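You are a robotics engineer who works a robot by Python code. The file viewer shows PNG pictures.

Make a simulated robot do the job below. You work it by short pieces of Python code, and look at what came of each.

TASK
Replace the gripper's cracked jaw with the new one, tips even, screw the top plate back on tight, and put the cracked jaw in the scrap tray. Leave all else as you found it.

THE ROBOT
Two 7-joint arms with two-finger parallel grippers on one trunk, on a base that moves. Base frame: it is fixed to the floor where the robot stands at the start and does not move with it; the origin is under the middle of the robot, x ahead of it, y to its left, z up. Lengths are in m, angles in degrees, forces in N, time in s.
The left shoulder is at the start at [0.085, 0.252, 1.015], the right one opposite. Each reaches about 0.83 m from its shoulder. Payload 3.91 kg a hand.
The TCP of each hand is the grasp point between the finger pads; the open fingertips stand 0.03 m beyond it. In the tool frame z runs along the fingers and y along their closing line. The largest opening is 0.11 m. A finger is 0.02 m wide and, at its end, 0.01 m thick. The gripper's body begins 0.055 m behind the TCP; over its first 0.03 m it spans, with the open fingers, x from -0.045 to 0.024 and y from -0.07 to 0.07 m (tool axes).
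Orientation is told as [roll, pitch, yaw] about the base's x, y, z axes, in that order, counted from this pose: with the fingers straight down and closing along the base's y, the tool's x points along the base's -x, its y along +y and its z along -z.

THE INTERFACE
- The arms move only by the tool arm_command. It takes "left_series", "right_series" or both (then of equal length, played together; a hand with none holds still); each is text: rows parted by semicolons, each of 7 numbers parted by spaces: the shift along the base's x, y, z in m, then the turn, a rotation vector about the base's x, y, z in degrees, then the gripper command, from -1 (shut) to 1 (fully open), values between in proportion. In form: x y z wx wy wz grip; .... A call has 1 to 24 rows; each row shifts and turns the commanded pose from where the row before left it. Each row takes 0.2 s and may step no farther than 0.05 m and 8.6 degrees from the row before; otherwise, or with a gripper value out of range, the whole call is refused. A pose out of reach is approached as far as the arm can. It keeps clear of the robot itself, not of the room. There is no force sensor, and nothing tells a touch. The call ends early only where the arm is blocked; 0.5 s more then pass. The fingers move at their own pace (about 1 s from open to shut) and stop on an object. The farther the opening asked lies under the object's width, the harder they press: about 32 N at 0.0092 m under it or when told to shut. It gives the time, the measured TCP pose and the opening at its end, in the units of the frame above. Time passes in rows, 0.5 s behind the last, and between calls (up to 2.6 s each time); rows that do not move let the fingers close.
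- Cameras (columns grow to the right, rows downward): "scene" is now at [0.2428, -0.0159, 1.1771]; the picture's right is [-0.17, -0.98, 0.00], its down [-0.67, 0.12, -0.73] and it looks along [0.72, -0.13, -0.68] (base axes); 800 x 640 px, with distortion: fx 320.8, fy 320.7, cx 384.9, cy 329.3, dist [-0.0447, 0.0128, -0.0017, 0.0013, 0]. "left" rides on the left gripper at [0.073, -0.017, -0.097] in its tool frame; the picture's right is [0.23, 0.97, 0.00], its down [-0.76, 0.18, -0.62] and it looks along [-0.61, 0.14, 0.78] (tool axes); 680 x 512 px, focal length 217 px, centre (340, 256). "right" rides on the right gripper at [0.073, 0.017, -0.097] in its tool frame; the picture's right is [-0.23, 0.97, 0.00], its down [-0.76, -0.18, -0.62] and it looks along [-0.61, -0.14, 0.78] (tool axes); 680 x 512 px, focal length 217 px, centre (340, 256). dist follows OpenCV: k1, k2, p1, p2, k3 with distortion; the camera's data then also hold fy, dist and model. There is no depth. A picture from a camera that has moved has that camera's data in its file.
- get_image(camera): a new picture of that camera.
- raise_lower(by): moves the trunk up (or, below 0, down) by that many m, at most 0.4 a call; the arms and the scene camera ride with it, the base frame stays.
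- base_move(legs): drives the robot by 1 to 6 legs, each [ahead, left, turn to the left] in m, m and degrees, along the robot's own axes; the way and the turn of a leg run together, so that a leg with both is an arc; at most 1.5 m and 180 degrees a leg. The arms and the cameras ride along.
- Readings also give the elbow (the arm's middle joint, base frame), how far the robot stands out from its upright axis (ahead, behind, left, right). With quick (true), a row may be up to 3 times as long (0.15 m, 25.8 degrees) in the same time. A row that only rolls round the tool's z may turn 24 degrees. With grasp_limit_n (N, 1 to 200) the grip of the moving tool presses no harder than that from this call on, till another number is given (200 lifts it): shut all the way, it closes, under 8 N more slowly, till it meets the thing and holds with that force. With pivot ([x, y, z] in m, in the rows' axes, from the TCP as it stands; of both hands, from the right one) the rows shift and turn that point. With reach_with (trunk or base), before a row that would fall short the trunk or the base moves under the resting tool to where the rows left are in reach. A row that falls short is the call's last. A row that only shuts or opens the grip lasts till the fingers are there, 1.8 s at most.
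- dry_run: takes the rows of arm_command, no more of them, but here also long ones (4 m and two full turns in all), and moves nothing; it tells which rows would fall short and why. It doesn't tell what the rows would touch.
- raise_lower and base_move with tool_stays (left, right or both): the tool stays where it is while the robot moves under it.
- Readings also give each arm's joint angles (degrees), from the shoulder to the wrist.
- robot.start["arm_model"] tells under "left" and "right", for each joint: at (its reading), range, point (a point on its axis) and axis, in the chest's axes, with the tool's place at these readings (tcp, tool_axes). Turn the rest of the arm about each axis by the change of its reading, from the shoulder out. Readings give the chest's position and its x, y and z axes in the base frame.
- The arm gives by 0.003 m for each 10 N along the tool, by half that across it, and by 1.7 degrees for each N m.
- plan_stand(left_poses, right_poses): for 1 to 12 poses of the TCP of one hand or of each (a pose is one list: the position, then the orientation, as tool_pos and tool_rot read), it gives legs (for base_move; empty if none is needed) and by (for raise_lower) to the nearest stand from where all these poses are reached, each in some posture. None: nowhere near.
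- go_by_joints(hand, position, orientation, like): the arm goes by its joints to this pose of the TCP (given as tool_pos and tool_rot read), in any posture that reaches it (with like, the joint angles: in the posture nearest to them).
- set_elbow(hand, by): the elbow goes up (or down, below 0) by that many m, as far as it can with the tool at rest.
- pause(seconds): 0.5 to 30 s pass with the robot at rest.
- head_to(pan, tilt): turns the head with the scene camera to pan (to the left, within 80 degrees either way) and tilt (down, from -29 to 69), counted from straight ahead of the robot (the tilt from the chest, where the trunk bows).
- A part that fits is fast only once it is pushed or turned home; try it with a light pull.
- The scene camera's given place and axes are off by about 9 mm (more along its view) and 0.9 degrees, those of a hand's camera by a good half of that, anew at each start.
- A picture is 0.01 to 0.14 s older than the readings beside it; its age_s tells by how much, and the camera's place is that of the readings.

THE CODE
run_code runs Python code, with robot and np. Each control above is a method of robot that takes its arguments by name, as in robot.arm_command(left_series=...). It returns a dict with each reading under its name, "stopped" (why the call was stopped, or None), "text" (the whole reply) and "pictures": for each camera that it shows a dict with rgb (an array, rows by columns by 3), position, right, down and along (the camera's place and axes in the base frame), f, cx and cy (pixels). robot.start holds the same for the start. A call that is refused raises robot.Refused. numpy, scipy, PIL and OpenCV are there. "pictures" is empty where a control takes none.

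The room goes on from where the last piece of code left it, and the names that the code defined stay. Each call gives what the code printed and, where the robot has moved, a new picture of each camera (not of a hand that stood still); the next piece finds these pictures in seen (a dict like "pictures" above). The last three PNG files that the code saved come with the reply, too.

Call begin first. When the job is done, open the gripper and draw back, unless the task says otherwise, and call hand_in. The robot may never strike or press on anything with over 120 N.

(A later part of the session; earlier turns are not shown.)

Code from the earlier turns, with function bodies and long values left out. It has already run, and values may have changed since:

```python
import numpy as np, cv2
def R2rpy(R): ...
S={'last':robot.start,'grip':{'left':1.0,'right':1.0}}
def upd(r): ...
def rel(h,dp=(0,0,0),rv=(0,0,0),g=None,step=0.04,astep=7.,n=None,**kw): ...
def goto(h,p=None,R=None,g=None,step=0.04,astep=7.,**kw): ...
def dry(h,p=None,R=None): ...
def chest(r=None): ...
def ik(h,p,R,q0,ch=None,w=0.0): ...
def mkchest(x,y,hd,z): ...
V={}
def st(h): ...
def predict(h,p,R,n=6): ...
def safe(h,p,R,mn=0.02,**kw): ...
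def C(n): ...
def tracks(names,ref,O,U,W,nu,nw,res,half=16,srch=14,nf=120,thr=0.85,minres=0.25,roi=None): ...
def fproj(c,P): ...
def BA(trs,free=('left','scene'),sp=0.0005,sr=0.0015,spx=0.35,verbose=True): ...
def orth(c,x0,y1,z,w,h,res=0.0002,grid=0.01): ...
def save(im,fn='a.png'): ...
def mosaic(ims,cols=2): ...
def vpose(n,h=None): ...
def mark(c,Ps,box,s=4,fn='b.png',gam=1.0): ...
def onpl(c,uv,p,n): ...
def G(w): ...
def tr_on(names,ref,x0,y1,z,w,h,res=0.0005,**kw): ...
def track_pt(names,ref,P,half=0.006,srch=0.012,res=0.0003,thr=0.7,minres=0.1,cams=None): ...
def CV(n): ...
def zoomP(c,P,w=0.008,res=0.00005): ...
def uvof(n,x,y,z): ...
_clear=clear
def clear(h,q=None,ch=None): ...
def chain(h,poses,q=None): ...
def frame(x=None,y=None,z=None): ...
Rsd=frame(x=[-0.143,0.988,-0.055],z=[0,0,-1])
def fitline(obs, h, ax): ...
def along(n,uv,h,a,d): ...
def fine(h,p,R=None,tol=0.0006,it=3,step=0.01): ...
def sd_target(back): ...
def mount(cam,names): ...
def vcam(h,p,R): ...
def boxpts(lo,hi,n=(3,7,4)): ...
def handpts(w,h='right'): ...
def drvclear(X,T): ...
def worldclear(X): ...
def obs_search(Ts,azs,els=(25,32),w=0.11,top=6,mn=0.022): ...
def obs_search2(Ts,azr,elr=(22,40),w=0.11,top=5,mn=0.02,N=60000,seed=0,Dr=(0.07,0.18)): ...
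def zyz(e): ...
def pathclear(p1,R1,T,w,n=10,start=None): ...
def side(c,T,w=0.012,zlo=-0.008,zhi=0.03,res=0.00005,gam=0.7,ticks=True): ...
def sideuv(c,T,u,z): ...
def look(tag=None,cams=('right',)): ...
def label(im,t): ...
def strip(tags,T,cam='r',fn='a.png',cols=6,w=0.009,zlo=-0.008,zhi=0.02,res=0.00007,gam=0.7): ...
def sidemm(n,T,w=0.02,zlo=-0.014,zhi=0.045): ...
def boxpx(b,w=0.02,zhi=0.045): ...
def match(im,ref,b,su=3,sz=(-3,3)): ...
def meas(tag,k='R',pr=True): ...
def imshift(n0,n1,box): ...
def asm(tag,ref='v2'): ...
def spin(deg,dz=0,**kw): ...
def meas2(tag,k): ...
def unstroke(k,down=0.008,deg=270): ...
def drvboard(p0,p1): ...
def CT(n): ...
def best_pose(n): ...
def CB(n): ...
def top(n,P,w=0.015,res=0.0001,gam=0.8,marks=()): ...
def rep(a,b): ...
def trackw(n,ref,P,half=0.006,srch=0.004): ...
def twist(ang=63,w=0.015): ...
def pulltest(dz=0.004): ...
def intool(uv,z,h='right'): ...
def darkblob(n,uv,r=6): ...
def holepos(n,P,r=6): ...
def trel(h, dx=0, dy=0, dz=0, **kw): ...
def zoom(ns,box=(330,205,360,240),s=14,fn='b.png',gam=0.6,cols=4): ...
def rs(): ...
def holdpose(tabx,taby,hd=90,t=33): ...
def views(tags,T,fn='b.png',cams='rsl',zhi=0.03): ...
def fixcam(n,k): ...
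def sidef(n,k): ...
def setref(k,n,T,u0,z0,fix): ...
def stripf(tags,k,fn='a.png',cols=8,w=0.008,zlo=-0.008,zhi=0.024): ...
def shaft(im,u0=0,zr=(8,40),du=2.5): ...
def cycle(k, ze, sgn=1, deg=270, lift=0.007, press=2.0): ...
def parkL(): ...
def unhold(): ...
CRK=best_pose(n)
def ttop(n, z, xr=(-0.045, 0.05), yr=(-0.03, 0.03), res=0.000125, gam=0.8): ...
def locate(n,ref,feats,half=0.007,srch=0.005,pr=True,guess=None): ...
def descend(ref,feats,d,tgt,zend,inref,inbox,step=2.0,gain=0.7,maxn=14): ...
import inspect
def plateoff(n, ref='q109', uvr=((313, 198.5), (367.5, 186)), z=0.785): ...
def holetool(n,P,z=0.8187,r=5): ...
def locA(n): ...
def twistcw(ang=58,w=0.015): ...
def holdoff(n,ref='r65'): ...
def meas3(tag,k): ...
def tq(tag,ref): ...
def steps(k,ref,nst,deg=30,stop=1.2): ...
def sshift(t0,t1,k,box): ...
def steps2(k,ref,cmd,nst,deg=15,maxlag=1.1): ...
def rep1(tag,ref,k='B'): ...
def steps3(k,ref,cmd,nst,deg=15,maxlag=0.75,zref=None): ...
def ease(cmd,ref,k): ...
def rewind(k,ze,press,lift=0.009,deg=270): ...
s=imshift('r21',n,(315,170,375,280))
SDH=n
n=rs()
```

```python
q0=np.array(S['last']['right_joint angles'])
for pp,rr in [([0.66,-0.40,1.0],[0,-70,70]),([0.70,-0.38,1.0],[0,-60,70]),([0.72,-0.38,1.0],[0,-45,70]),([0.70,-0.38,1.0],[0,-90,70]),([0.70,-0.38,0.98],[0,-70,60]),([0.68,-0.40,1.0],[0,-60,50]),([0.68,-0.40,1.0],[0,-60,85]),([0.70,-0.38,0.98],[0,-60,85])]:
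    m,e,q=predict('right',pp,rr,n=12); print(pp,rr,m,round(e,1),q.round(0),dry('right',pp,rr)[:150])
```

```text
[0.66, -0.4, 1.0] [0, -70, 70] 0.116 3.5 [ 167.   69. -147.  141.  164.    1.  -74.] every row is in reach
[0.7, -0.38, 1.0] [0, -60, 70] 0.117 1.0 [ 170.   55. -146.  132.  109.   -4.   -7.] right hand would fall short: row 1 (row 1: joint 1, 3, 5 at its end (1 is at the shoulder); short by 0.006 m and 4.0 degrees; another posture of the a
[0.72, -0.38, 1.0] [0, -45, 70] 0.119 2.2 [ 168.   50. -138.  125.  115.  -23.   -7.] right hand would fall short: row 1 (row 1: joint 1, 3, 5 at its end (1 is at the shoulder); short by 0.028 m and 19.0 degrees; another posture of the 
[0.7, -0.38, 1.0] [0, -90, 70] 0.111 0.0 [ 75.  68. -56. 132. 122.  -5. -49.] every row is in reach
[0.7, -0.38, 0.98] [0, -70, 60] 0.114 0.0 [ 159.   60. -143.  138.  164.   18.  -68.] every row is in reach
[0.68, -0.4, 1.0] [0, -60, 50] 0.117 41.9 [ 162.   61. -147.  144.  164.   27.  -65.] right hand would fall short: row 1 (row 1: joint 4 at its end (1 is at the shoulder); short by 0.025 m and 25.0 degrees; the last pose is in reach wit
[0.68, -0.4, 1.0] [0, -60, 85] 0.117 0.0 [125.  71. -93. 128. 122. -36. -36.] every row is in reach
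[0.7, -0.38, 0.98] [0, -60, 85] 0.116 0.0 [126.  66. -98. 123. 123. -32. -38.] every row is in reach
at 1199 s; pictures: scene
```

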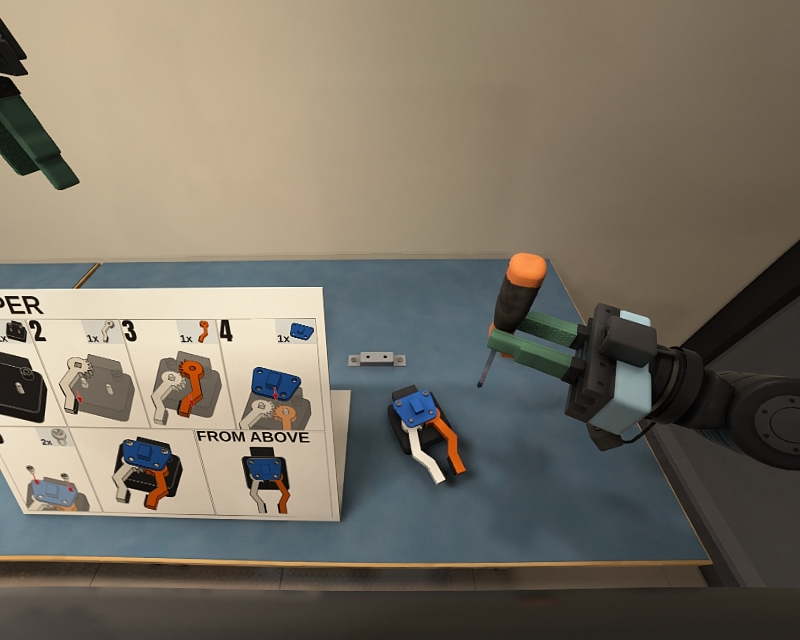

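```python
for pp,rr in [([0.70,-0.38,0.99],[0,-90,85]),([0.70,-0.39,0.99],[0,-55,85]),([0.70,-0.42,0.99],[0,0,75]),([0.72,-0.42,1.0],[0,0,-10]),([0.78,-0.36,0.97],[0,0,-80])]:
    assert safe('right',pp,rr,step=0.02,astep=5); st('right')
assert safe('right',[0.8066,-0.257,0.865],Rsd,step=0.02); rel('right',n=1); n=rs(); st('right')
print(imshift('r18',n,(318,150,368,250)),imshift('r18',n,(290,20,335,80)))
save(mosaic([V['r18']['rgb'],V[n]['rgb']],2),'a.png')
```

```text
right [0.6995, -0.3813, 0.9877] [90.0, -89.8, -5.1] 0.0265 q [57.0, 54.9, -30.3, 120.9, 129.6, -35.9, -61.7] elb [0.4806, -0.7937, 0.9149] {'up': 0.4, 'fore': 0.324, 'wr': 0.267, 'body': 0.246, 'fing': 0.164, 'cam': 0.277, 'tab': 0.063}
right [0.7016, -0.3894, 0.9898] [-0.1, -54.9, 84.8] 0.0265 q [87.8, 59.7, -48.3, 123.1, 102.5, -57.1, -22.7] elb [0.5348, -0.7942, 1.0032] {'up': 0.4, 'fore': 0.304, 'wr': 0.256, 'body': 0.225, 'fing': 0.172, 'cam': 0.305, 'tab': 0.149}
right [0.6992, -0.4219, 0.9923] [0.4, -0.2, 75.1] 0.0265 q [121.1, 42.1, -73.5, 112.9, 97.4, -105.2, 5.2] elb [0.6219, -0.7102, 1.0955] {'up': 0.399, 'fore': 0.219, 'wr': 0.209, 'body': 0.183, 'fing': 0.213, 'cam': 0.288, 'tab': 0.244}
right [0.722, -0.4198, 0.9986] [0.1, 0.1, -10.0] 0.0265 q [128.7, 41.4, -81.7, 107.9, 100.0, -101.0, 86.3] elb [0.6206, -0.7019, 1.1263] {'up': 0.398, 'fore': 0.223, 'wr': 0.212, 'body': 0.177, 'fing': 0.189, 'cam': 0.189, 'tab': 0.271}
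right [0.7818, -0.3597, 0.9719] [-0.3, -0.2, -79.8] 0.0265 q [128.1, 28.8, -87.2, 90.0, 96.5, -96.6, 150.0] elb [0.6472, -0.635, 1.1249] {'up': 0.377, 'fore': 0.186, 'wr': 0.181, 'body': 0.176, 'fing': 0.197, 'cam': 0.148, 'tab': 0.256}
q393 [ 0.8057 -0.2573  0.8622] [0.2, -2.7, -81.8] 0.0265
right [0.8054, -0.2579, 0.862] [0.2, -2.7, -81.8] 0.0265 q [118.6, 9.2, -92.9, 69.1, 87.7, -88.5, 150.3] elb [0.6628, -0.5234, 1.0733] {'up': 0.28, 'fore': 0.104, 'wr': 0.125, 'body': 0.118, 'fing': 0.158, 'cam': 0.158, 'tab': 0.143}
[-0.04 -0.27] [ 0.78 -3.19]
at 1215 s; pictures: scene, right, a.png
```

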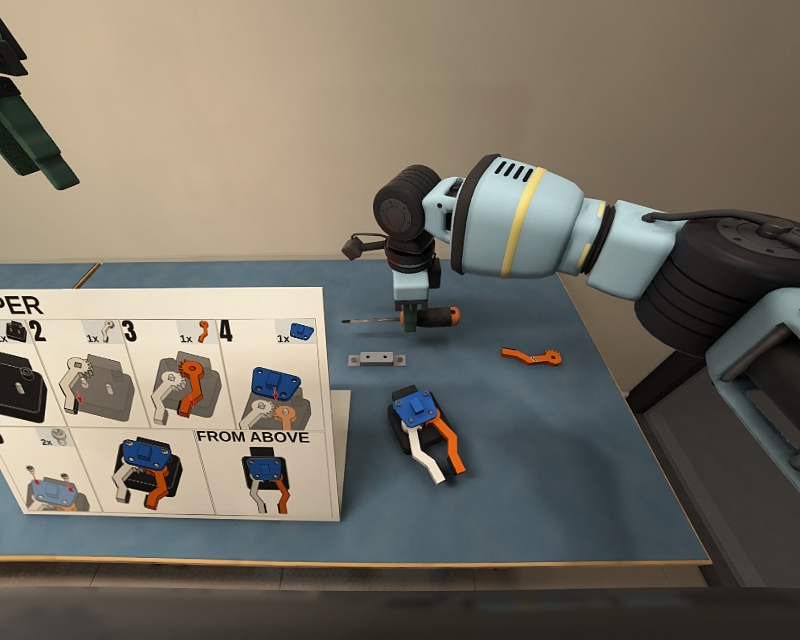

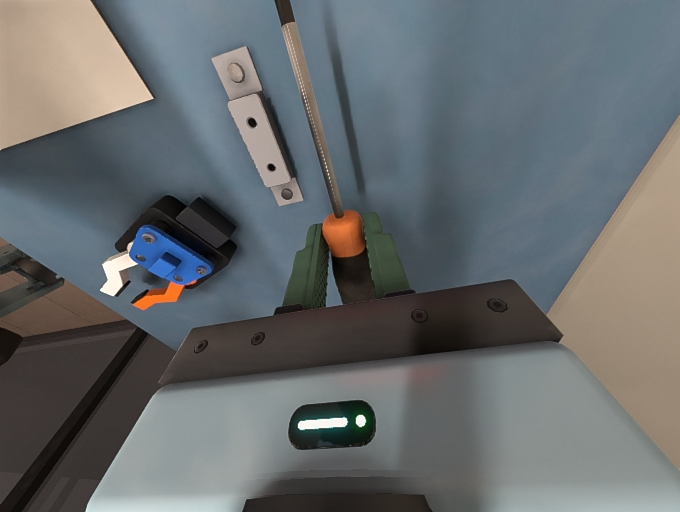

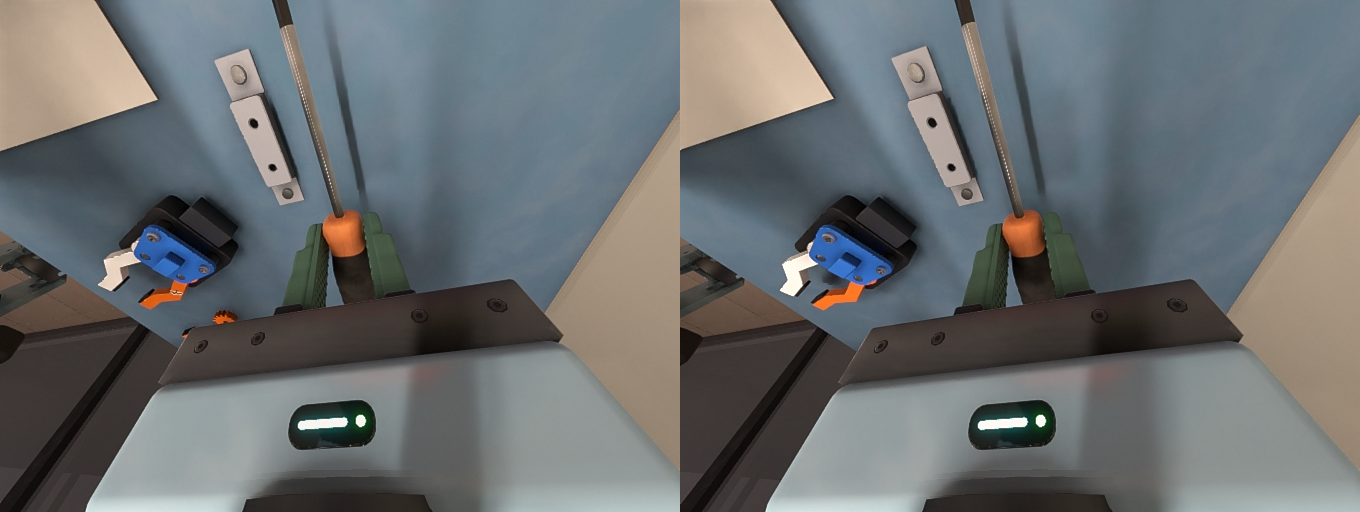

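```python
assert safe('right',[0.8066,-0.257,0.822],Rsd,step=0.008); n0=rs()
goto('right',[0.8066,-0.257,0.8165],Rsd,step=0.002); n=rs()
for i in range(3):
    z=best_pose(n)[0][2]
    if z<0.8153: break
    rel('right',[0,0,-0.0009]); n=rs()
    if z-best_pose(n)[0][2]<0.0003: break
print(imshift('r17',n,(318,150,368,250)),imshift('r17',n,(140,40,260,220)))
rel('right',g=G(0.032),n=5); n1=rs(); rel('right',g=G(0.044),n=5); n2=rs()
upd(robot.pause(seconds=1.0)); n3=rs(); print(imshift(n2,n3,(318,150,368,250)),imshift('r16',n3,(318,150,368,250)))
save(mosaic([V['r16']['rgb'],V[n3]['rgb']],2),'a.png')
```

```text
q394 [ 0.8058 -0.257   0.8226] [0.2, -3.2, -81.9] 0.0265
q395 [ 0.8064 -0.2567  0.8168] [-0.5, -3.3, -81.9] 0.0265
q396 [ 0.8064 -0.2562  0.8154] [-0.5, -3.3, -81.9] 0.0265
q397 [ 0.8063 -0.2561  0.8157] [-0.5, -3.3, -81.9] 0.0265
[ 0.48 -0.41] [0.12 2.87]
q398 [ 0.8063 -0.256   0.8157] [-0.5, -3.3, -81.9] 0.0325
q399 [ 0.8063 -0.256   0.8157] [-0.5, -3.3, -81.9] 0.0447
q400 [ 0.8064 -0.256   0.8156] [-0.3, -3.2, -81.9] 0.0447
[-0. -0.] [-0.64 -1.95]
at 1222 s; pictures: scene, right, a.png
```

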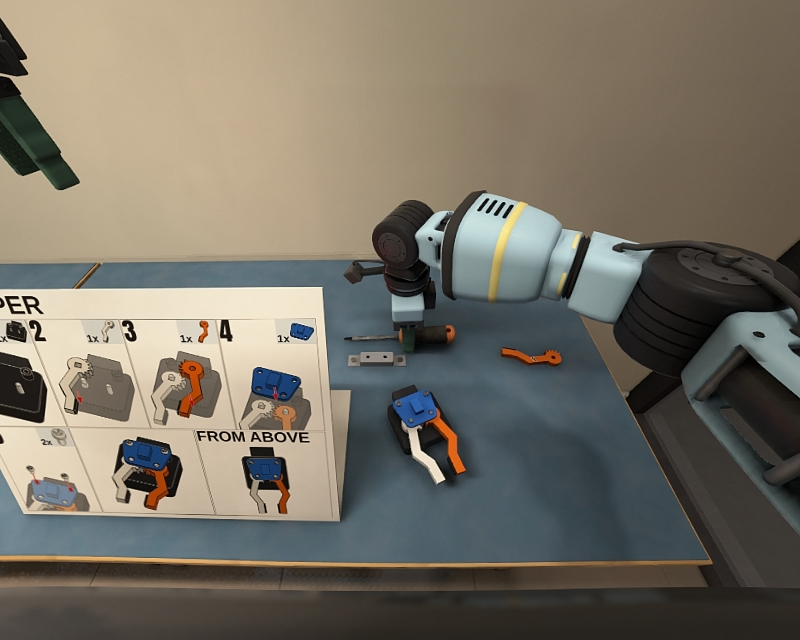

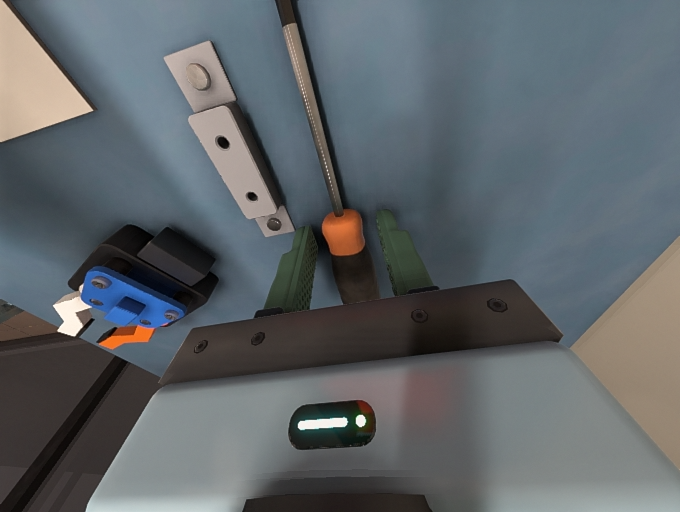

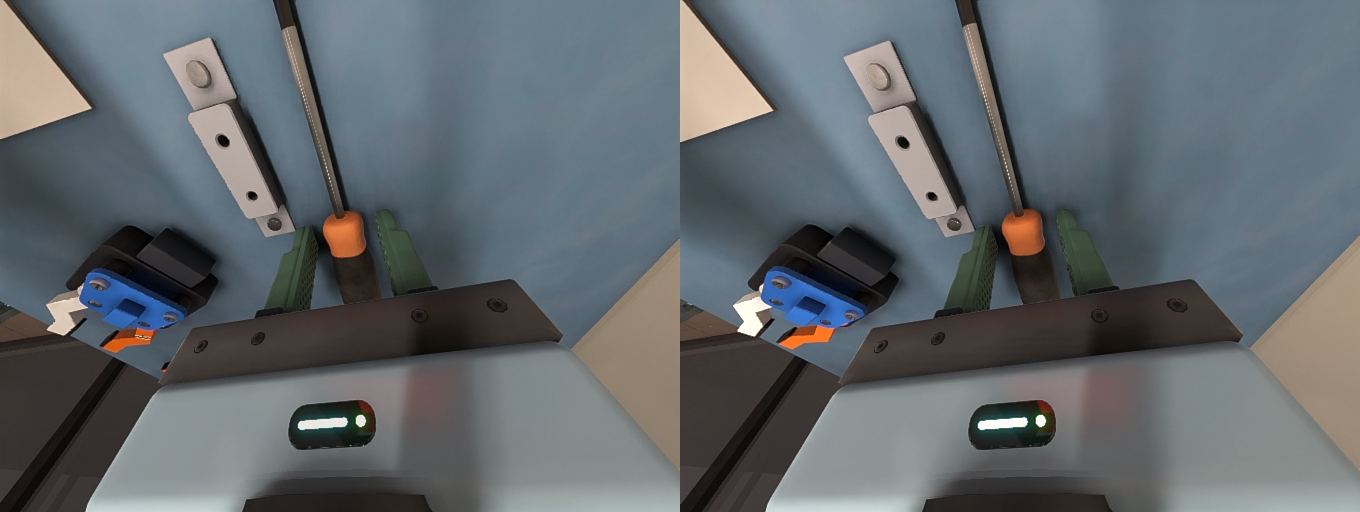

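```python
rel('right',[0,0,0.03],step=0.008); rel('right',[0,0,0.04],step=0.015)
assert safe('right',[0.79,-0.38,0.92],[0,0,0],step=0.03,g=G(0.028))
assert safe('right',[0.789,-0.4908,0.88],[0,0,103.9],step=0.03); rel('right',n=1)
assert safe('right',[0.789,-0.4908,0.845],[0,0,103.9],step=0.012); n=rs()
print(CRK[0]); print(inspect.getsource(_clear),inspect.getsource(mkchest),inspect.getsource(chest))
for k in ['q%d'%i for i in range(110,126)]: print(k,best_pose(k)[0].round(4),V[k]['rd']['right_tool_rot'],V[k]['rd']['right_opening'])
tl=look(cams=('left',)); save(top(tl+'l',[0.78,0.03,0.785],w=0.16,res=0.0004),'a.png')
```

```text
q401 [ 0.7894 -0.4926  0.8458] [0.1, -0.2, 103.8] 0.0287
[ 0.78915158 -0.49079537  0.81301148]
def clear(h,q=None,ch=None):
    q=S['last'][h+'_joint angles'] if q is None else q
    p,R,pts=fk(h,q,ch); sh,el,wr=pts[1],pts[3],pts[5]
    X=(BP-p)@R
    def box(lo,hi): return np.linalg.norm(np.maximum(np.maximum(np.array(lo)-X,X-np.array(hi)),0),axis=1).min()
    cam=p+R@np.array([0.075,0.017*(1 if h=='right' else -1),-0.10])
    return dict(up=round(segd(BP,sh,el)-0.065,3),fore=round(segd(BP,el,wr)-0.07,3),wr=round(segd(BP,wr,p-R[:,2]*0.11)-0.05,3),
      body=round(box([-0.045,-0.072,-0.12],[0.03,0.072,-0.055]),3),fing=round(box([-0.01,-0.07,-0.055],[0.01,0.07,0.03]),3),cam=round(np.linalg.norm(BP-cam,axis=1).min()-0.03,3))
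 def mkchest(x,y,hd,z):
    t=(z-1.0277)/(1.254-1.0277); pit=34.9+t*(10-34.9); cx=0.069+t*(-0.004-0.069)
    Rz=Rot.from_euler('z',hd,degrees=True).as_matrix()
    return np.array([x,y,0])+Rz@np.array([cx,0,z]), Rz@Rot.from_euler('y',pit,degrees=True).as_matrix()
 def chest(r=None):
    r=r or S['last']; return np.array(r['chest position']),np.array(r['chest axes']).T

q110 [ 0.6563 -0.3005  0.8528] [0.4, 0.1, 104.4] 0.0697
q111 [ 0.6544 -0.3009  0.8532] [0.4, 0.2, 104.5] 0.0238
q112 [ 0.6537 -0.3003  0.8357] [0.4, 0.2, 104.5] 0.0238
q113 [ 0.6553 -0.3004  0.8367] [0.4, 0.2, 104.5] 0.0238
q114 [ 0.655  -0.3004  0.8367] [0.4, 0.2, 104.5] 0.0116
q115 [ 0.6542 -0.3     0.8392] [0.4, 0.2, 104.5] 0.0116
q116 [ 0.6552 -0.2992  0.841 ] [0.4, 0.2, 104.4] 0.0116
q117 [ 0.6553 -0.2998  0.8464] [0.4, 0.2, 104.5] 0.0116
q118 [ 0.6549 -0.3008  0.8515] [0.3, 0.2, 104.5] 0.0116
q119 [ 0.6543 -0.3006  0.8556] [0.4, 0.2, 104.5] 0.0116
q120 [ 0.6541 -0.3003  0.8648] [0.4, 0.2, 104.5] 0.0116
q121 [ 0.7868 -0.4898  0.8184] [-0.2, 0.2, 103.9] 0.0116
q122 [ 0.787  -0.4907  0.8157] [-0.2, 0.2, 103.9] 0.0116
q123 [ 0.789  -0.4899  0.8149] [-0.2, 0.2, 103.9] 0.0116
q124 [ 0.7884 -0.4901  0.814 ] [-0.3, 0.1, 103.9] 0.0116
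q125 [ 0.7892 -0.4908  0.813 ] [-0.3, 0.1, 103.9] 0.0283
at 1232 s; pictures: scene, right, a.png
```

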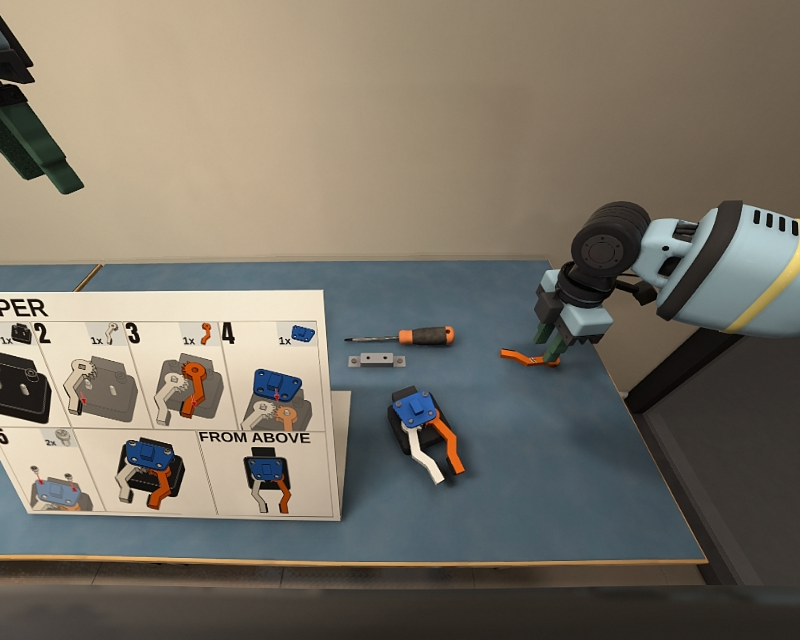

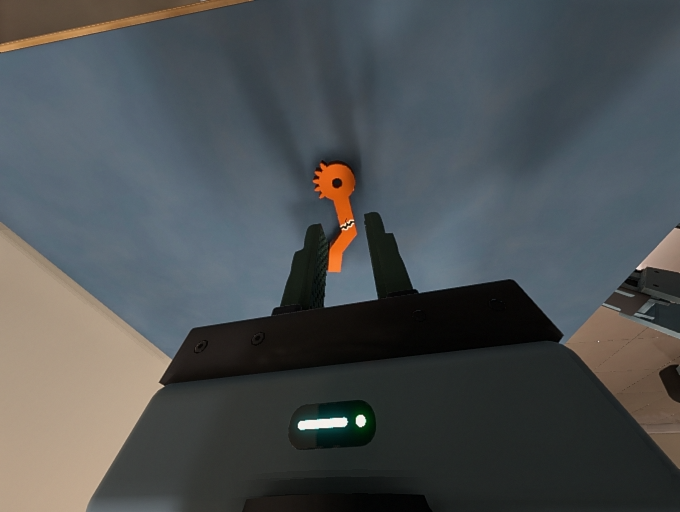

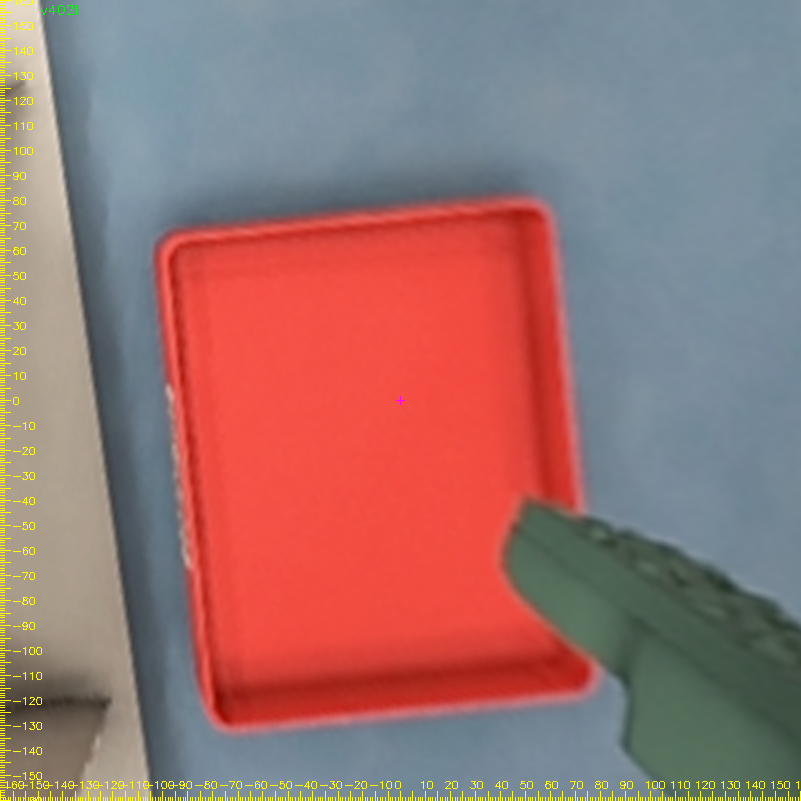

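```python
print(S['last']['chest position'],S['last']['robot x, y, heading'],S['last']['stands out'])
PT=np.array([0.79,-0.012,0.818]); q0=np.array(S['last']['right_joint angles'],float)
bx,by,hd=S['last']['robot x, y, heading']; f=np.array([np.cos(np.radians(hd)),np.sin(np.radians(hd))]); l=np.array([-f[1],f[0]])
for a,b in [(0,0),(0,0.1),(0,0.15),(0.04,0.05),(0.04,0.12),(0,0.2)]:
    for cz in (1.06,1.10,1.16):
        xy=np.array([bx,by])+a*f+b*l; ch=mkchest(xy[0],xy[1],hd,cz); out=[]
        for qi in ([118,0,-92,70,87,-88,0],[140,0,-110,70,110,-80,0],[100,0,-70,70,70,-100,0]):
            q,e=ik('right',PT,[0,0,96],qi,ch=ch,w=0.02); c=clear('right',q,ch); out.append((round(e,1),q.round(0).tolist(),float(c['up']),float(c['fore']),float(c['wr'])))
        print(a,b,cz,out[0],[o[0:1]+o[2:] for o in out[1:]])
```

```text
[0.2748, -0.3012, 1.1009] [0.2196, -0.3091, 8.6] [0.594, 0.305, 0.55, 0.547]
0 0 1.06 (np.float64(52.4), [116.0, -23.0, -90.0, 34.0, 84.0, -74.0, -30.0], 0.103, -0.017, 0.077) [(np.float64(52.4), 0.103, -0.017, 0.077), (np.float64(52.4), 0.103, -0.017, 0.077)]
0 0 1.1 (np.float64(60.1), [107.0, -23.0, -90.0, 32.0, 80.0, -70.0, -32.0], 0.111, -0.026, 0.068) [(np.float64(60.1), 0.111, -0.026, 0.068), (np.float64(60.1), 0.111, -0.026, 0.068)]
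0 0 1.16 (np.float64(75.3), [94.0, -23.0, -90.0, 29.0, 75.0, -63.0, -34.0], 0.129, -0.04, 0.05) [(np.float64(75.3), 0.129, -0.04, 0.05), (np.float64(75.3), 0.129, -0.04, 0.05)]
0 0.1 1.06 (np.float64(3.6), [117.0, -23.0, -90.0, 23.0, 87.0, -86.0, -41.0], 0.014, -0.061, 0.119) [(np.float64(3.6), 0.015, -0.061, 0.119), (np.float64(3.6), 0.014, -0.061, 0.119)]
0 0.1 1.1 (np.float64(12.4), [108.0, -23.0, -90.0, 21.0, 84.0, -81.0, -43.0], 0.031, -0.068, 0.108) [(np.float64(12.4), 0.031, -0.068, 0.108), (np.float64(12.4), 0.03, -0.068, 0.108)]
0 0.1 1.16 (np.float64(29.3), [95.0, -23.0, -90.0, 18.0, 79.0, -72.0, -46.0], 0.061, -0.065, 0.088) [(np.float64(29.3), 0.062, -0.065, 0.088), (np.float64(29.3), 0.061, -0.065, 0.088)]
0 0.15 1.06 (np.float64(0.0), [117.0, -10.0, -91.0, 43.0, 88.0, -87.0, -35.0], 0.022, -0.037, 0.123) [(np.float64(0.0), 0.024, -0.046, 0.123), (np.float64(0.0), 0.015, -0.032, 0.123)]
0 0.15 1.1 (np.float64(0.0), [109.0, -14.0, -93.0, 31.0, 87.0, -83.0, -41.0], 0.015, -0.064, 0.122) [(np.float64(0.0), 0.019, -0.061, 0.122), (np.float64(0.0), 0.009, -0.064, 0.122)]
0 0.15 1.16 (np.float64(11.2), [96.0, -23.0, -94.0, 11.0, 86.0, -75.0, -53.0], 0.047, -0.062, 0.108) [(np.float64(11.3), 0.047, -0.062, 0.108), (np.float64(11.2), 0.047, -0.062, 0.108)]
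0.04 0.05 1.06 (np.float64(9.1), [116.0, -23.0, -90.0, 34.0, 86.0, -85.0, -30.0], 0.047, -0.019, 0.114) [(np.float64(9.1), 0.047, -0.019, 0.114), (np.float64(9.1), 0.047, -0.019, 0.114)]
0.04 0.05 1.1 (np.float64(16.5), [107.0, -23.0, -90.0, 32.0, 82.0, -80.0, -32.0], 0.052, -0.03, 0.107) [(np.float64(16.5), 0.052, -0.03, 0.107), (np.float64(16.5), 0.052, -0.03, 0.107)]
0.04 0.05 1.16 (np.float64(31.3), [94.0, -23.0, -90.0, 28.0, 77.0, -72.0, -35.0], 0.069, -0.044, 0.091) [(np.float64(31.3), 0.069, -0.044, 0.091), (np.float64(31.3), 0.069, -0.044, 0.091)]
0.04 0.12 1.06 (np.float64(0.0), [117.0, -9.0, -92.0, 53.0, 87.0, -87.0, -25.0], 0.05, -0.003, 0.123) [(np.float64(0.0), 0.045, -0.01, 0.123), (np.float64(0.0), 0.047, 0.004, 0.123)]
0.04 0.12 1.1 (np.float64(0.0), [109.0, -12.0, -94.0, 45.0, 87.0, -83.0, -30.0], 0.036, -0.023, 0.123) [(np.float64(0.0), 0.036, -0.023, 0.123), (np.float64(0.0), 0.031, -0.02, 0.123)]
0.04 0.12 1.16 (np.float64(0.1), [96.0, -23.0, -96.0, 20.0, 86.0, -77.0, -44.0], 0.022, -0.056, 0.122) [(np.float64(0.2), 0.023, -0.05, 0.122), (np.float64(0.1), 0.02, -0.062, 0.122)]
0 0.2 1.06 (np.float64(0.0), [118.0, 1.0, -91.0, 56.0, 88.0, -87.0, -32.0], 0.029, -0.028, 0.123) [(np.float64(0.0), 0.028, -0.036, 0.123), (np.float64(0.0), 0.02, -0.021, 0.123)]
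0 0.2 1.1 (np.float64(0.0), [110.0, -2.0, -94.0, 48.0, 87.0, -83.0, -37.0], 0.021, -0.049, 0.123) [(np.float64(0.0), 0.025, -0.043, 0.123), (np.float64(0.0), 0.012, -0.045, 0.123)]
0 0.2 1.16 (np.float64(0.1), [97.0, -12.0, -95.0, 26.0, 87.0, -77.0, -49.0], 0.026, -0.058, 0.122) [(np.float64(0.1), 0.031, -0.049, 0.122), (np.float64(0.1), 0.023, -0.067, 0.122)]
at 1232 s; pictures: none, as the robot has not moved
```

```python
def tiltpose(corner,hdg,t):
    # fingers lean t degrees from the vertical towards heading hdg, camera on top; corner = lowest fingertip corner
    t=np.radians(t); ff=np.array([np.cos(np.radians(hdg)),np.sin(np.radians(hdg)),0]); z=ff*np.sin(t)+[0,0,-np.cos(t)]; x=ff*np.cos(t)+[0,0,np.sin(t)]
    return np.array(corner)-0.031*z+0.01*x,frame(x=x,z=z)
res=[]
for a,b in [(0,0),(0,0.05),(0,0.1),(0,0.15),(0.03,0.05),(0.03,0.1)]:
    for cz in (1.04,1.10):
        xy=np.array([bx,by])+a*f+b*l; ch=mkchest(xy[0],xy[1],hd,cz)
        for t_ in (35,45):
            for hdg in (96,110):
                pp,RR=tiltpose([0.785,-0.02,0.786],hdg,t_)
                q,e=ik('right',pp,RR,[105,10,-90,70,110,-50,125],ch=ch,w=0.02); c=clear('right',q,ch)
                print(a,b,cz,t_,hdg,round(e,1),q.round(0).tolist(),{k:float(v) for k,v in c.items()})
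```

```text
'fore': 0.056, 'wr': 0.123, 'body': 0.132, 'fing': 0.167, 'cam': 0.176, 'tab': 0.124}
0 0 1.04 35 110 0.6 [117.0, -23.0, -88.0, 18.0, 116.0, -70.0, 113.0] {'up': 0.099, 'fore': 0.036, 'wr': 0.149, 'body': 0.144, 'fing': 0.175, 'cam': 0.176, 'tab': 0.124}
0 0 1.04 45 96 0.0 [114.0, -6.0, -89.0, 52.0, 109.0, -49.0, 138.0] {'up': 0.191, 'fore': 0.086, 'wr': 0.133, 'body': 0.137, 'fing': 0.17, 'cam': 0.177, 'tab': 0.1}
0 0 1.04 45 110 0.0 [113.0, -15.0, -82.0, 29.0, 117.0, -65.0, 112.0] {'up': 0.137, 'fore': 0.078, 'wr': 0.165, 'body': 0.155, 'fing': 0.181, 'cam': 0.183, 'tab': 0.1}
0 0 1.1 35 96 0.1 [105.0, -22.0, -91.0, 20.0, 111.0, -58.0, 125.0] {'up': 0.114, 'fore': 0.022, 'wr': 0.123, 'body': 0.132, 'fing': 0.167, 'cam': 0.176, 'tab': 0.124}
0 0 1.1 35 110 16.6 [105.0, -23.0, -90.0, 16.0, 115.0, -62.0, 108.0] {'up': 0.109, 'fore': 0.024, 'wr': 0.13, 'body': 0.131, 'fing': 0.164, 'cam': 0.162, 'tab': 0.124}
0 0 1.1 45 96 0.0 [101.0, -12.0, -88.0, 35.0, 113.0, -49.0, 124.0] {'up': 0.156, 'fore': 0.064, 'wr': 0.133, 'body': 0.137, 'fing': 0.17, 'cam': 0.177, 'tab': 0.1}
0 0 1.1 45 110 12.8 [102.0, -23.0, -82.0, 11.0, 118.0, -63.0, 98.0] {'up': 0.109, 'fore': 0.041, 'wr': 0.149, 'body': 0.143, 'fing': 0.172, 'cam': 0.171, 'tab': 0.102}
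0 0.05 1.04 35 96 0.0 [119.0, -2.0, -93.0, 57.0, 107.0, -55.0, 144.0] {'up': 0.164, 'fore': 0.061, 'wr': 0.123, 'body': 0.132, 'fing': 0.167, 'cam': 0.176, 'tab': 0.124}
0 0.05 1.04 35 110 0.0 [117.0, -7.0, -88.0, 43.0, 113.0, -66.0, 122.0] {'up': 0.132, 'fore': 0.062, 'wr': 0.15, 'body': 0.145, 'fing': 0.175, 'cam': 0.177, 'tab': 0.124}
0 0.05 1.04 45 96 0.0 [114.0, 4.0, -89.0, 62.0, 109.0, -48.0, 140.0] {'up': 0.195, 'fore': 0.088, 'wr': 0.133, 'body': 0.137, 'fing': 0.17, 'cam': 0.177, 'tab': 0.1}
0 0.05 1.04 45 110 0.0 [113.0, -3.0, -83.0, 46.0, 116.0, -63.0, 117.0] {'up': 0.157, 'fore': 0.092, 'wr': 0.165, 'body': 0.155, 'fing': 0.181, 'cam': 0.183, 'tab': 0.1}
0 0.05 1.1 35 96 0.0 [106.0, -7.0, -94.0, 44.0, 109.0, -54.0, 134.0] {'up': 0.139, 'fore': 0.042, 'wr': 0.123, 'body': 0.132, 'fing': 0.167, 'cam': 0.176, 'tab': 0.124}
0 0.05 1.1 35 110 0.2 [105.0, -18.0, -87.0, 17.0, 114.0, -69.0, 105.0] {'up': 0.081, 'fore': 0.015, 'wr': 0.15, 'body': 0.145, 'fing': 0.175, 'cam': 0.177, 'tab': 0.124}
0 0.05 1.1 45 96 0.0 [102.0, -1.0, -89.0, 50.0, 112.0, -47.0, 128.0] {'up': 0.169, 'fore': 0.071, 'wr': 0.133, 'body': 0.137, 'fing': 0.17, 'cam': 0.177, 'tab': 0.1}
0 0.05 1.1 45 110 0.1 [101.0, -13.0, -82.0, 23.0, 119.0, -66.0, 101.0] {'up': 0.105, 'fore': 0.05, 'wr': 0.165, 'body': 0.155, 'fing': 0.181, 'cam': 0.183, 'tab': 0.1}
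0 0.1 1.04 35 96 0.0 [119.0, 7.0, -93.0, 66.0, 106.0, -55.0, 145.0] {'up': 0.165, 'fore': 0.062, 'wr': 0.123, 'body': 0.132, 'fing': 0.167, 'cam': 0.176, 'tab': 0.124}
0 0.1 1.04 35 110 0.0 [117.0, 3.0, -89.0, 55.0, 113.0, -65.0, 124.0] {'up': 0.139, 'fore': 0.067, 'wr': 0.15, 'body': 0.145, 'fing': 0.175, 'cam': 0.177, 'tab': 0.124}
0 0.1 1.04 45 96 0.0 [114.0, 12.0, -89.0, 70.0, 109.0, -48.0, 139.0] {'up': 0.19, 'fore': 0.087, 'wr': 0.133, 'body': 0.137, 'fing': 0.17, 'cam': 0.177, 'tab': 0.1}
0 0.1 1.04 45 110 0.0 [112.0, 6.0, -84.0, 56.0, 117.0, -63.0, 118.0] {'up': 0.16, 'fore': 0.094, 'wr': 0.165, 'body': 0.155, 'fing': 0.181, 'cam': 0.183, 'tab': 0.1}
0 0.1 1.1 35 96 0.0 [107.0, 3.0, -94.0, 55.0, 108.0, -53.0, 136.0] {'up': 0.145, 'fore': 0.046, 'wr': 0.123, 'body': 0.132, 'fing': 0.167, 'cam': 0.176, 'tab': 0.124}
0 0.1 1.1 35 110 0.0 [105.0, -3.0, -89.0, 40.0, 114.0, -65.0, 113.0] {'up': 0.109, 'fore': 0.04, 'wr': 0.15, 'body': 0.145, 'fing': 0.175, 'cam': 0.177, 'tab': 0.124}
0 0.1 1.1 45 96 0.0 [102.0, 8.0, -89.0, 59.0, 112.0, -47.0, 129.0] {'up': 0.17, 'fore': 0.072, 'wr': 0.133, 'body': 0.137, 'fing': 0.17, 'cam': 0.177, 'tab': 0.1}
0 0.1 1.1 45 110 0.0 [101.0, -0.0, -84.0, 41.0, 118.0, -63.0, 106.0] {'up': 0.125, 'fore': 0.066, 'wr': 0.165, 'body': 0.155, 'fing': 0.181, 'cam': 0.183, 'tab': 0.1}
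0 0.15 1.04 35 96 0.0 [119.0, 15.0, -92.0, 73.0, 107.0, -55.0, 144.0] {'up': 0.158, 'fore': 0.06, 'wr': 0.123, 'body': 0.132, 'fing': 0.167, 'cam': 0.176, 'tab': 0.124}
0 0.15 1.04 35 110 0.0 [117.0, 11.0, -89.0, 63.0, 113.0, -66.0, 123.0] {'up': 0.136, 'fore': 0.066, 'wr': 0.15, 'body': 0.145, 'fing': 0.175, 'cam': 0.177, 'tab': 0.124}
0 0.15 1.04 45 96 0.0 [113.0, 20.0, -88.0, 76.0, 110.0, -50.0, 137.0] {'up': 0.177, 'fore': 0.084, 'wr': 0.133, 'body': 0.137, 'fing': 0.17, 'cam': 0.177, 'tab': 0.1}
0 0.15 1.04 45 110 0.0 [112.0, 14.0, -83.0, 63.0, 117.0, -63.0, 117.0] {'up': 0.151, 'fore': 0.091, 'wr': 0.165, 'body': 0.155, 'fing': 0.181, 'cam': 0.183, 'tab': 0.1}
0 0.15 1.1 35 96 0.0 [107.0, 11.0, -94.0, 63.0, 108.0, -53.0, 135.0] {'up': 0.143, 'fore': 0.044, 'wr': 0.123, 'body': 0.132, 'fing': 0.167, 'cam': 0.176, 'tab': 0.124}
0 0.15 1.1 35 110 0.0 [105.0, 6.0, -90.0, 51.0, 114.0, -64.0, 114.0] {'up': 0.113, 'fore': 0.043, 'wr': 0.15, 'body': 0.145, 'fing': 0.175, 'cam': 0.177, 'tab': 0.124}
0 0.15 1.1 45 96 0.0 [101.0, 16.0, -89.0, 65.0, 112.0, -48.0, 127.0] {'up': 0.165, 'fore': 0.069, 'wr': 0.133, 'body': 0.137, 'fing': 0.17, 'cam': 0.177, 'tab': 0.1}
0 0.15 1.1 45 110 0.0 [100.0, 9.0, -84.0, 50.0, 119.0, -64.0, 106.0] {'up': 0.125, 'fore': 0.067, 'wr': 0.165, 'body': 0.155, 'fing': 0.181, 'cam': 0.183, 'tab': 0.1}
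0.03 0.05 1.04 35 96 0.0 [120.0, 2.0, -94.0, 68.0, 104.0, -52.0, 152.0] {'up': 0.186, 'fore': 0.073, 'wr': 0.123, 'body': 0.132, 'fing': 0.167, 'cam': 0.176, 'tab': 0.124}
0.03 0.05 1.04 35 110 0.0 [117.0, -2.0, -90.0, 57.0, 111.0, -62.0, 130.0] {'up': 0.165, 'fore': 0.082, 'wr': 0.15, 'body': 0.145, 'fing': 0.175, 'cam': 0.177, 'tab': 0.124}
0.03 0.05 1.04 45 96 0.0 [115.0, 7.0, -91.0, 72.0, 105.0, -45.0, 148.0] {'up': 0.213, 'fore': 0.097, 'wr': 0.133, 'body': 0.137, 'fing': 0.17, 'cam': 0.177, 'tab': 0.1}
0.03 0.05 1.04 45 110 0.0 [112.0, 2.0, -86.0, 60.0, 114.0, -58.0, 124.0] {'up': 0.189, 'fore': 0.11, 'wr': 0.165, 'body': 0.155, 'fing': 0.181, 'cam': 0.183, 'tab': 0.1}
0.03 0.05 1.1 35 96 0.0 [107.0, -2.0, -97.0, 57.0, 105.0, -49.0, 143.0] {'up': 0.165, 'fore': 0.059, 'wr': 0.123, 'body': 0.132, 'fing': 0.167, 'cam': 0.176, 'tab': 0.124}
0.03 0.05 1.1 35 110 0.0 [105.0, -7.0, -91.0, 44.0, 112.0, -61.0, 120.0] {'up': 0.135, 'fore': 0.06, 'wr': 0.15, 'body': 0.145, 'fing': 0.175, 'cam': 0.177, 'tab': 0.124}
0.03 0.05 1.1 45 96 0.0 [103.0, 4.0, -93.0, 62.0, 108.0, -43.0, 137.0] {'up': 0.194, 'fore': 0.085, 'wr': 0.133, 'body': 0.137, 'fing': 0.17, 'cam': 0.177, 'tab': 0.1}
0.03 0.05 1.1 45 110 0.0 [101.0, -3.0, -86.0, 46.0, 116.0, -58.0, 113.0] {'up': 0.156, 'fore': 0.088, 'wr': 0.165, 'body': 0.155, 'fing': 0.181, 'cam': 0.183, 'tab': 0.1}
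0.03 0.1 1.04 35 96 0.0 [120.0, 10.0, -94.0, 76.0, 103.0, -52.0, 152.0] {'up': 0.18, 'fore': 0.072, 'wr': 0.123, 'body': 0.132, 'fing': 0.167, 'cam': 0.176, 'tab': 0.124}
0.03 0.1 1.04 35 110 0.0 [117.0, 7.0, -90.0, 66.0, 111.0, -62.0, 131.0] {'up': 0.163, 'fore': 0.083, 'wr': 0.15, 'body': 0.145, 'fing': 0.175, 'cam': 0.177, 'tab': 0.124}
0.03 0.1 1.04 45 96 0.0 [115.0, 15.0, -91.0, 79.0, 105.0, -45.0, 147.0] {'up': 0.201, 'fore': 0.095, 'wr': 0.133, 'body': 0.137, 'fing': 0.17, 'cam': 0.177, 'tab': 0.1}
0.03 0.1 1.04 45 110 0.0 [112.0, 11.0, -85.0, 68.0, 115.0, -58.0, 124.0] {'up': 0.18, 'fore': 0.109, 'wr': 0.165, 'body': 0.155, 'fing': 0.181, 'cam': 0.183, 'tab': 0.1}
0.03 0.1 1.1 35 96 0.0 [108.0, 7.0, -97.0, 67.0, 105.0, -49.0, 144.0] {'up': 0.166, 'fore': 0.059, 'wr': 0.123, 'body': 0.132, 'fing': 0.167, 'cam': 0.176, 'tab': 0.124}
0.03 0.1 1.1 35 110 0.0 [105.0, 3.0, -92.0, 56.0, 112.0, -60.0, 122.0] {'up': 0.141, 'fore': 0.064, 'wr': 0.15, 'body': 0.145, 'fing': 0.175, 'cam': 0.177, 'tab': 0.124}
0.03 0.1 1.1 45 96 0.0 [103.0, 12.0, -92.0, 70.0, 108.0, -43.0, 136.0] {'up': 0.191, 'fore': 0.084, 'wr': 0.133, 'body': 0.137, 'fing': 0.17, 'cam': 0.177, 'tab': 0.1}
0.03 0.1 1.1 45 110 0.0 [100.0, 6.0, -86.0, 56.0, 116.0, -58.0, 114.0] {'up': 0.16, 'fore': 0.09, 'wr': 0.165, 'body': 0.155, 'fing': 0.181, 'cam': 0.183, 'tab': 0.1}
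at 1232 s; pictures: none, as the robot has not moved
```

```python
nJ=n
save(top(nJ,[0.789,-0.4908,0.789],w=0.06,res=0.00015),'a.png')
ff=np.array([np.cos(np.radians(103.9)),np.sin(np.radians(103.9)),0])
JC=np.array([0.789,-0.4908,0.7825])+0.001*ff
PJ,RJ=tiltpose(JC,103.9,45); print(PJ,R2rpy(RJ))
assert safe('right',[0.79,-0.49,0.90],[0,0,103.9],step=0.02)
assert safe('right',[0.79,-0.49,0.90],[0,0,0],step=0.02)
assert safe('right',PJ+[0,0,0.08],RJ,step=0.02); st('right')
assert safe('right',PJ+[0,0,0.02],RJ,step=0.015); rel('right',n=1); n=rs(); st('right')
save(top(n,[0.789,-0.4908,0.789],w=0.06,res=0.00015),'b.png')
```

```text
[ 0.79232698 -0.50424369  0.81149138] [-6.36110936e-15  4.50000000e+01 -7.61000000e+01]
right [0.7932, -0.5036, 0.892] [0.2, 45.0, -75.8] 0.0287 q [107.6, 59.1, -81.3, 86.5, 127.1, -72.8, 103.1] elb [0.5605, -0.7905, 1.0444] {'up': 0.399, 'fore': 0.421, 'wr': 0.391, 'body': 0.375, 'fing': 0.339, 'cam': 0.35, 'tab': 0.177}
q403 [ 0.7919 -0.5028  0.831 ] [0.1, 45.0, -75.7] 0.0287
right [0.7913, -0.5031, 0.8303] [0.1, 45.0, -75.7] 0.0287 q [101.0, 57.5, -81.7, 83.7, 125.6, -69.0, 97.8] elb [0.5602, -0.7796, 1.0216] {'up': 0.399, 'fore': 0.426, 'wr': 0.4, 'body': 0.382, 'fing': 0.349, 'cam': 0.358, 'tab': 0.117}
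at 1241 s; pictures: scene, right, a.png, b.png
```

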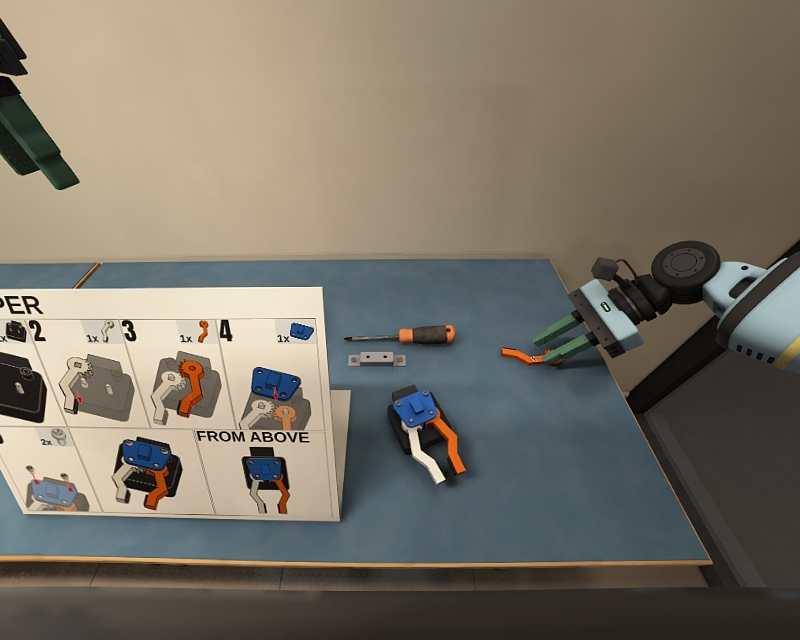

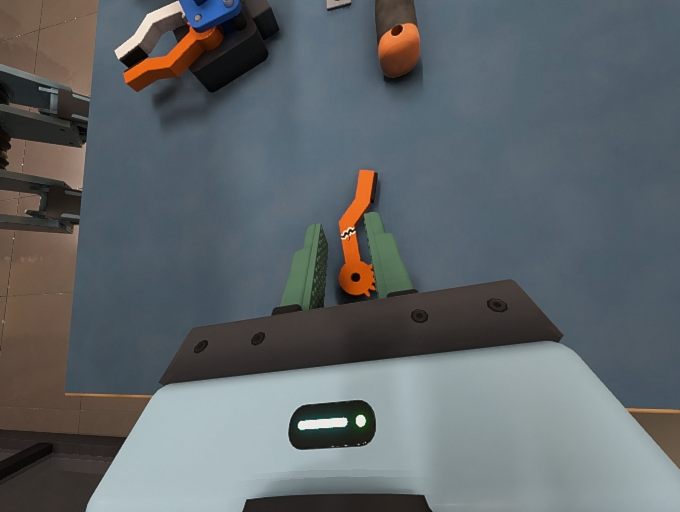

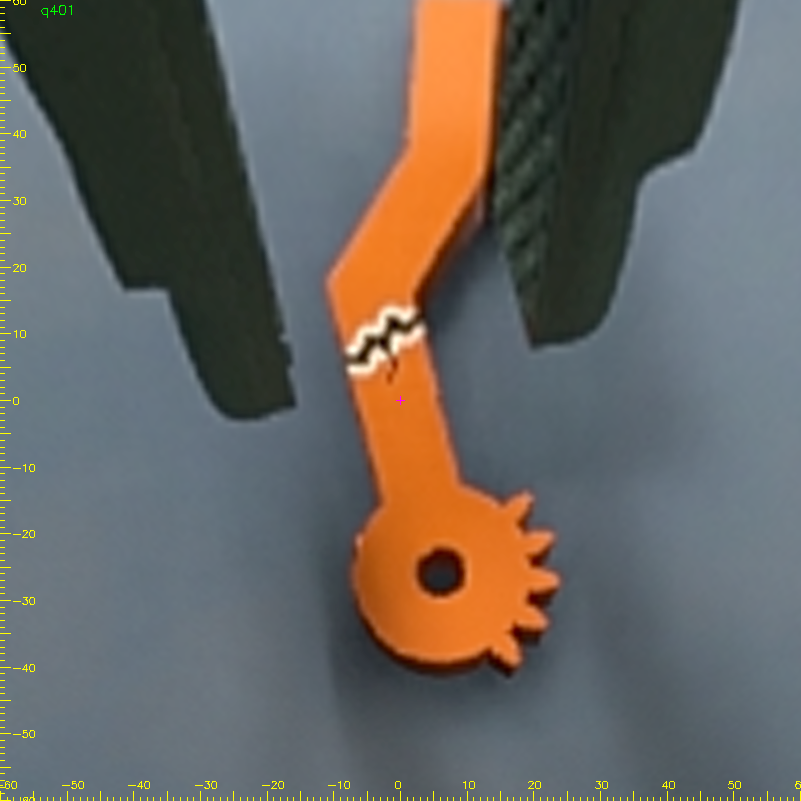

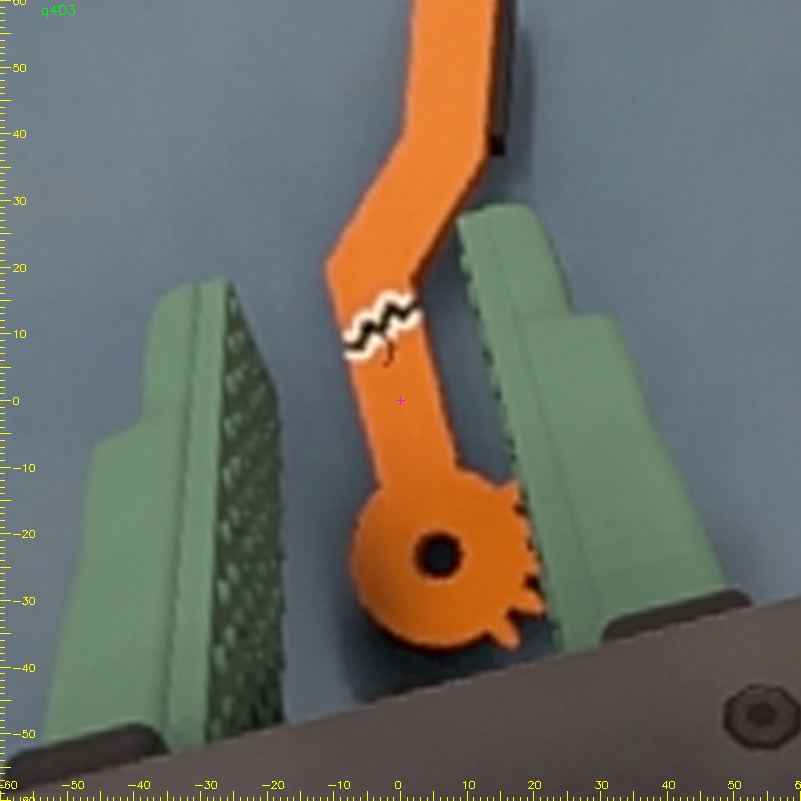

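```python
PJ2=PJ+0.003*ff
assert safe('right',PJ2+[0,0,0.005],RJ,step=0.005); n=rs()
for i in range(3):
    z=best_pose(n)[0][2]; dz=min(0.002,z-PJ2[2])
    if dz<0.0004: break
    rel('right',[0,0,-dz]); n=rs()
    if z-best_pose(n)[0][2]<0.3*dz and dz>0.001: print('contact'); rel('right',[0,0,0.002]); n=rs(); break
n0=n
rel('right',g=-1,n=1,grasp_limit_n=20); rel('right',n=4); n1=rs(); ZJ=best_pose(n1)[0][2]
if 0.009<S['last']['right_opening']<0.0135:
    rel('right',[0,0,0.008],step=0.003); n2=rs(); rel('right',[0,0,0.04],step=0.012); n3=rs()
    print(imshift(n1,n2,(335,150,385,215)),imshift(n1,n3,(335,150,385,215)))
    zoom([n0,n1,n3],(290,140,410,300),5,gam=0.7,cols=3)
```

```text
q404 [ 0.793  -0.5006  0.8176] [0.1, 45.0, -76.2] 0.0287
q405 [ 0.7933 -0.501   0.8161] [0.2, 45.0, -76.2] 0.0287
q406 [ 0.7927 -0.5011  0.8136] [0.1, 45.0, -76.2] 0.0287
q407 [ 0.7932 -0.5014  0.812 ] [0.2, 45.0, -76.2] 0.0287
q408 [ 0.7932 -0.5012  0.8121] [0.2, 45.0, -76.2] 0.0111
q409 [ 0.7925 -0.5014  0.821 ] [0.2, 45.0, -76.3] 0.0111
q410 [ 0.7914 -0.5005  0.859 ] [0.1, 45.0, -76.2] 0.0111
[0.07 0.08] [-0.32 -0.3 ]
at 1248 s; pictures: scene, right, b.png
```

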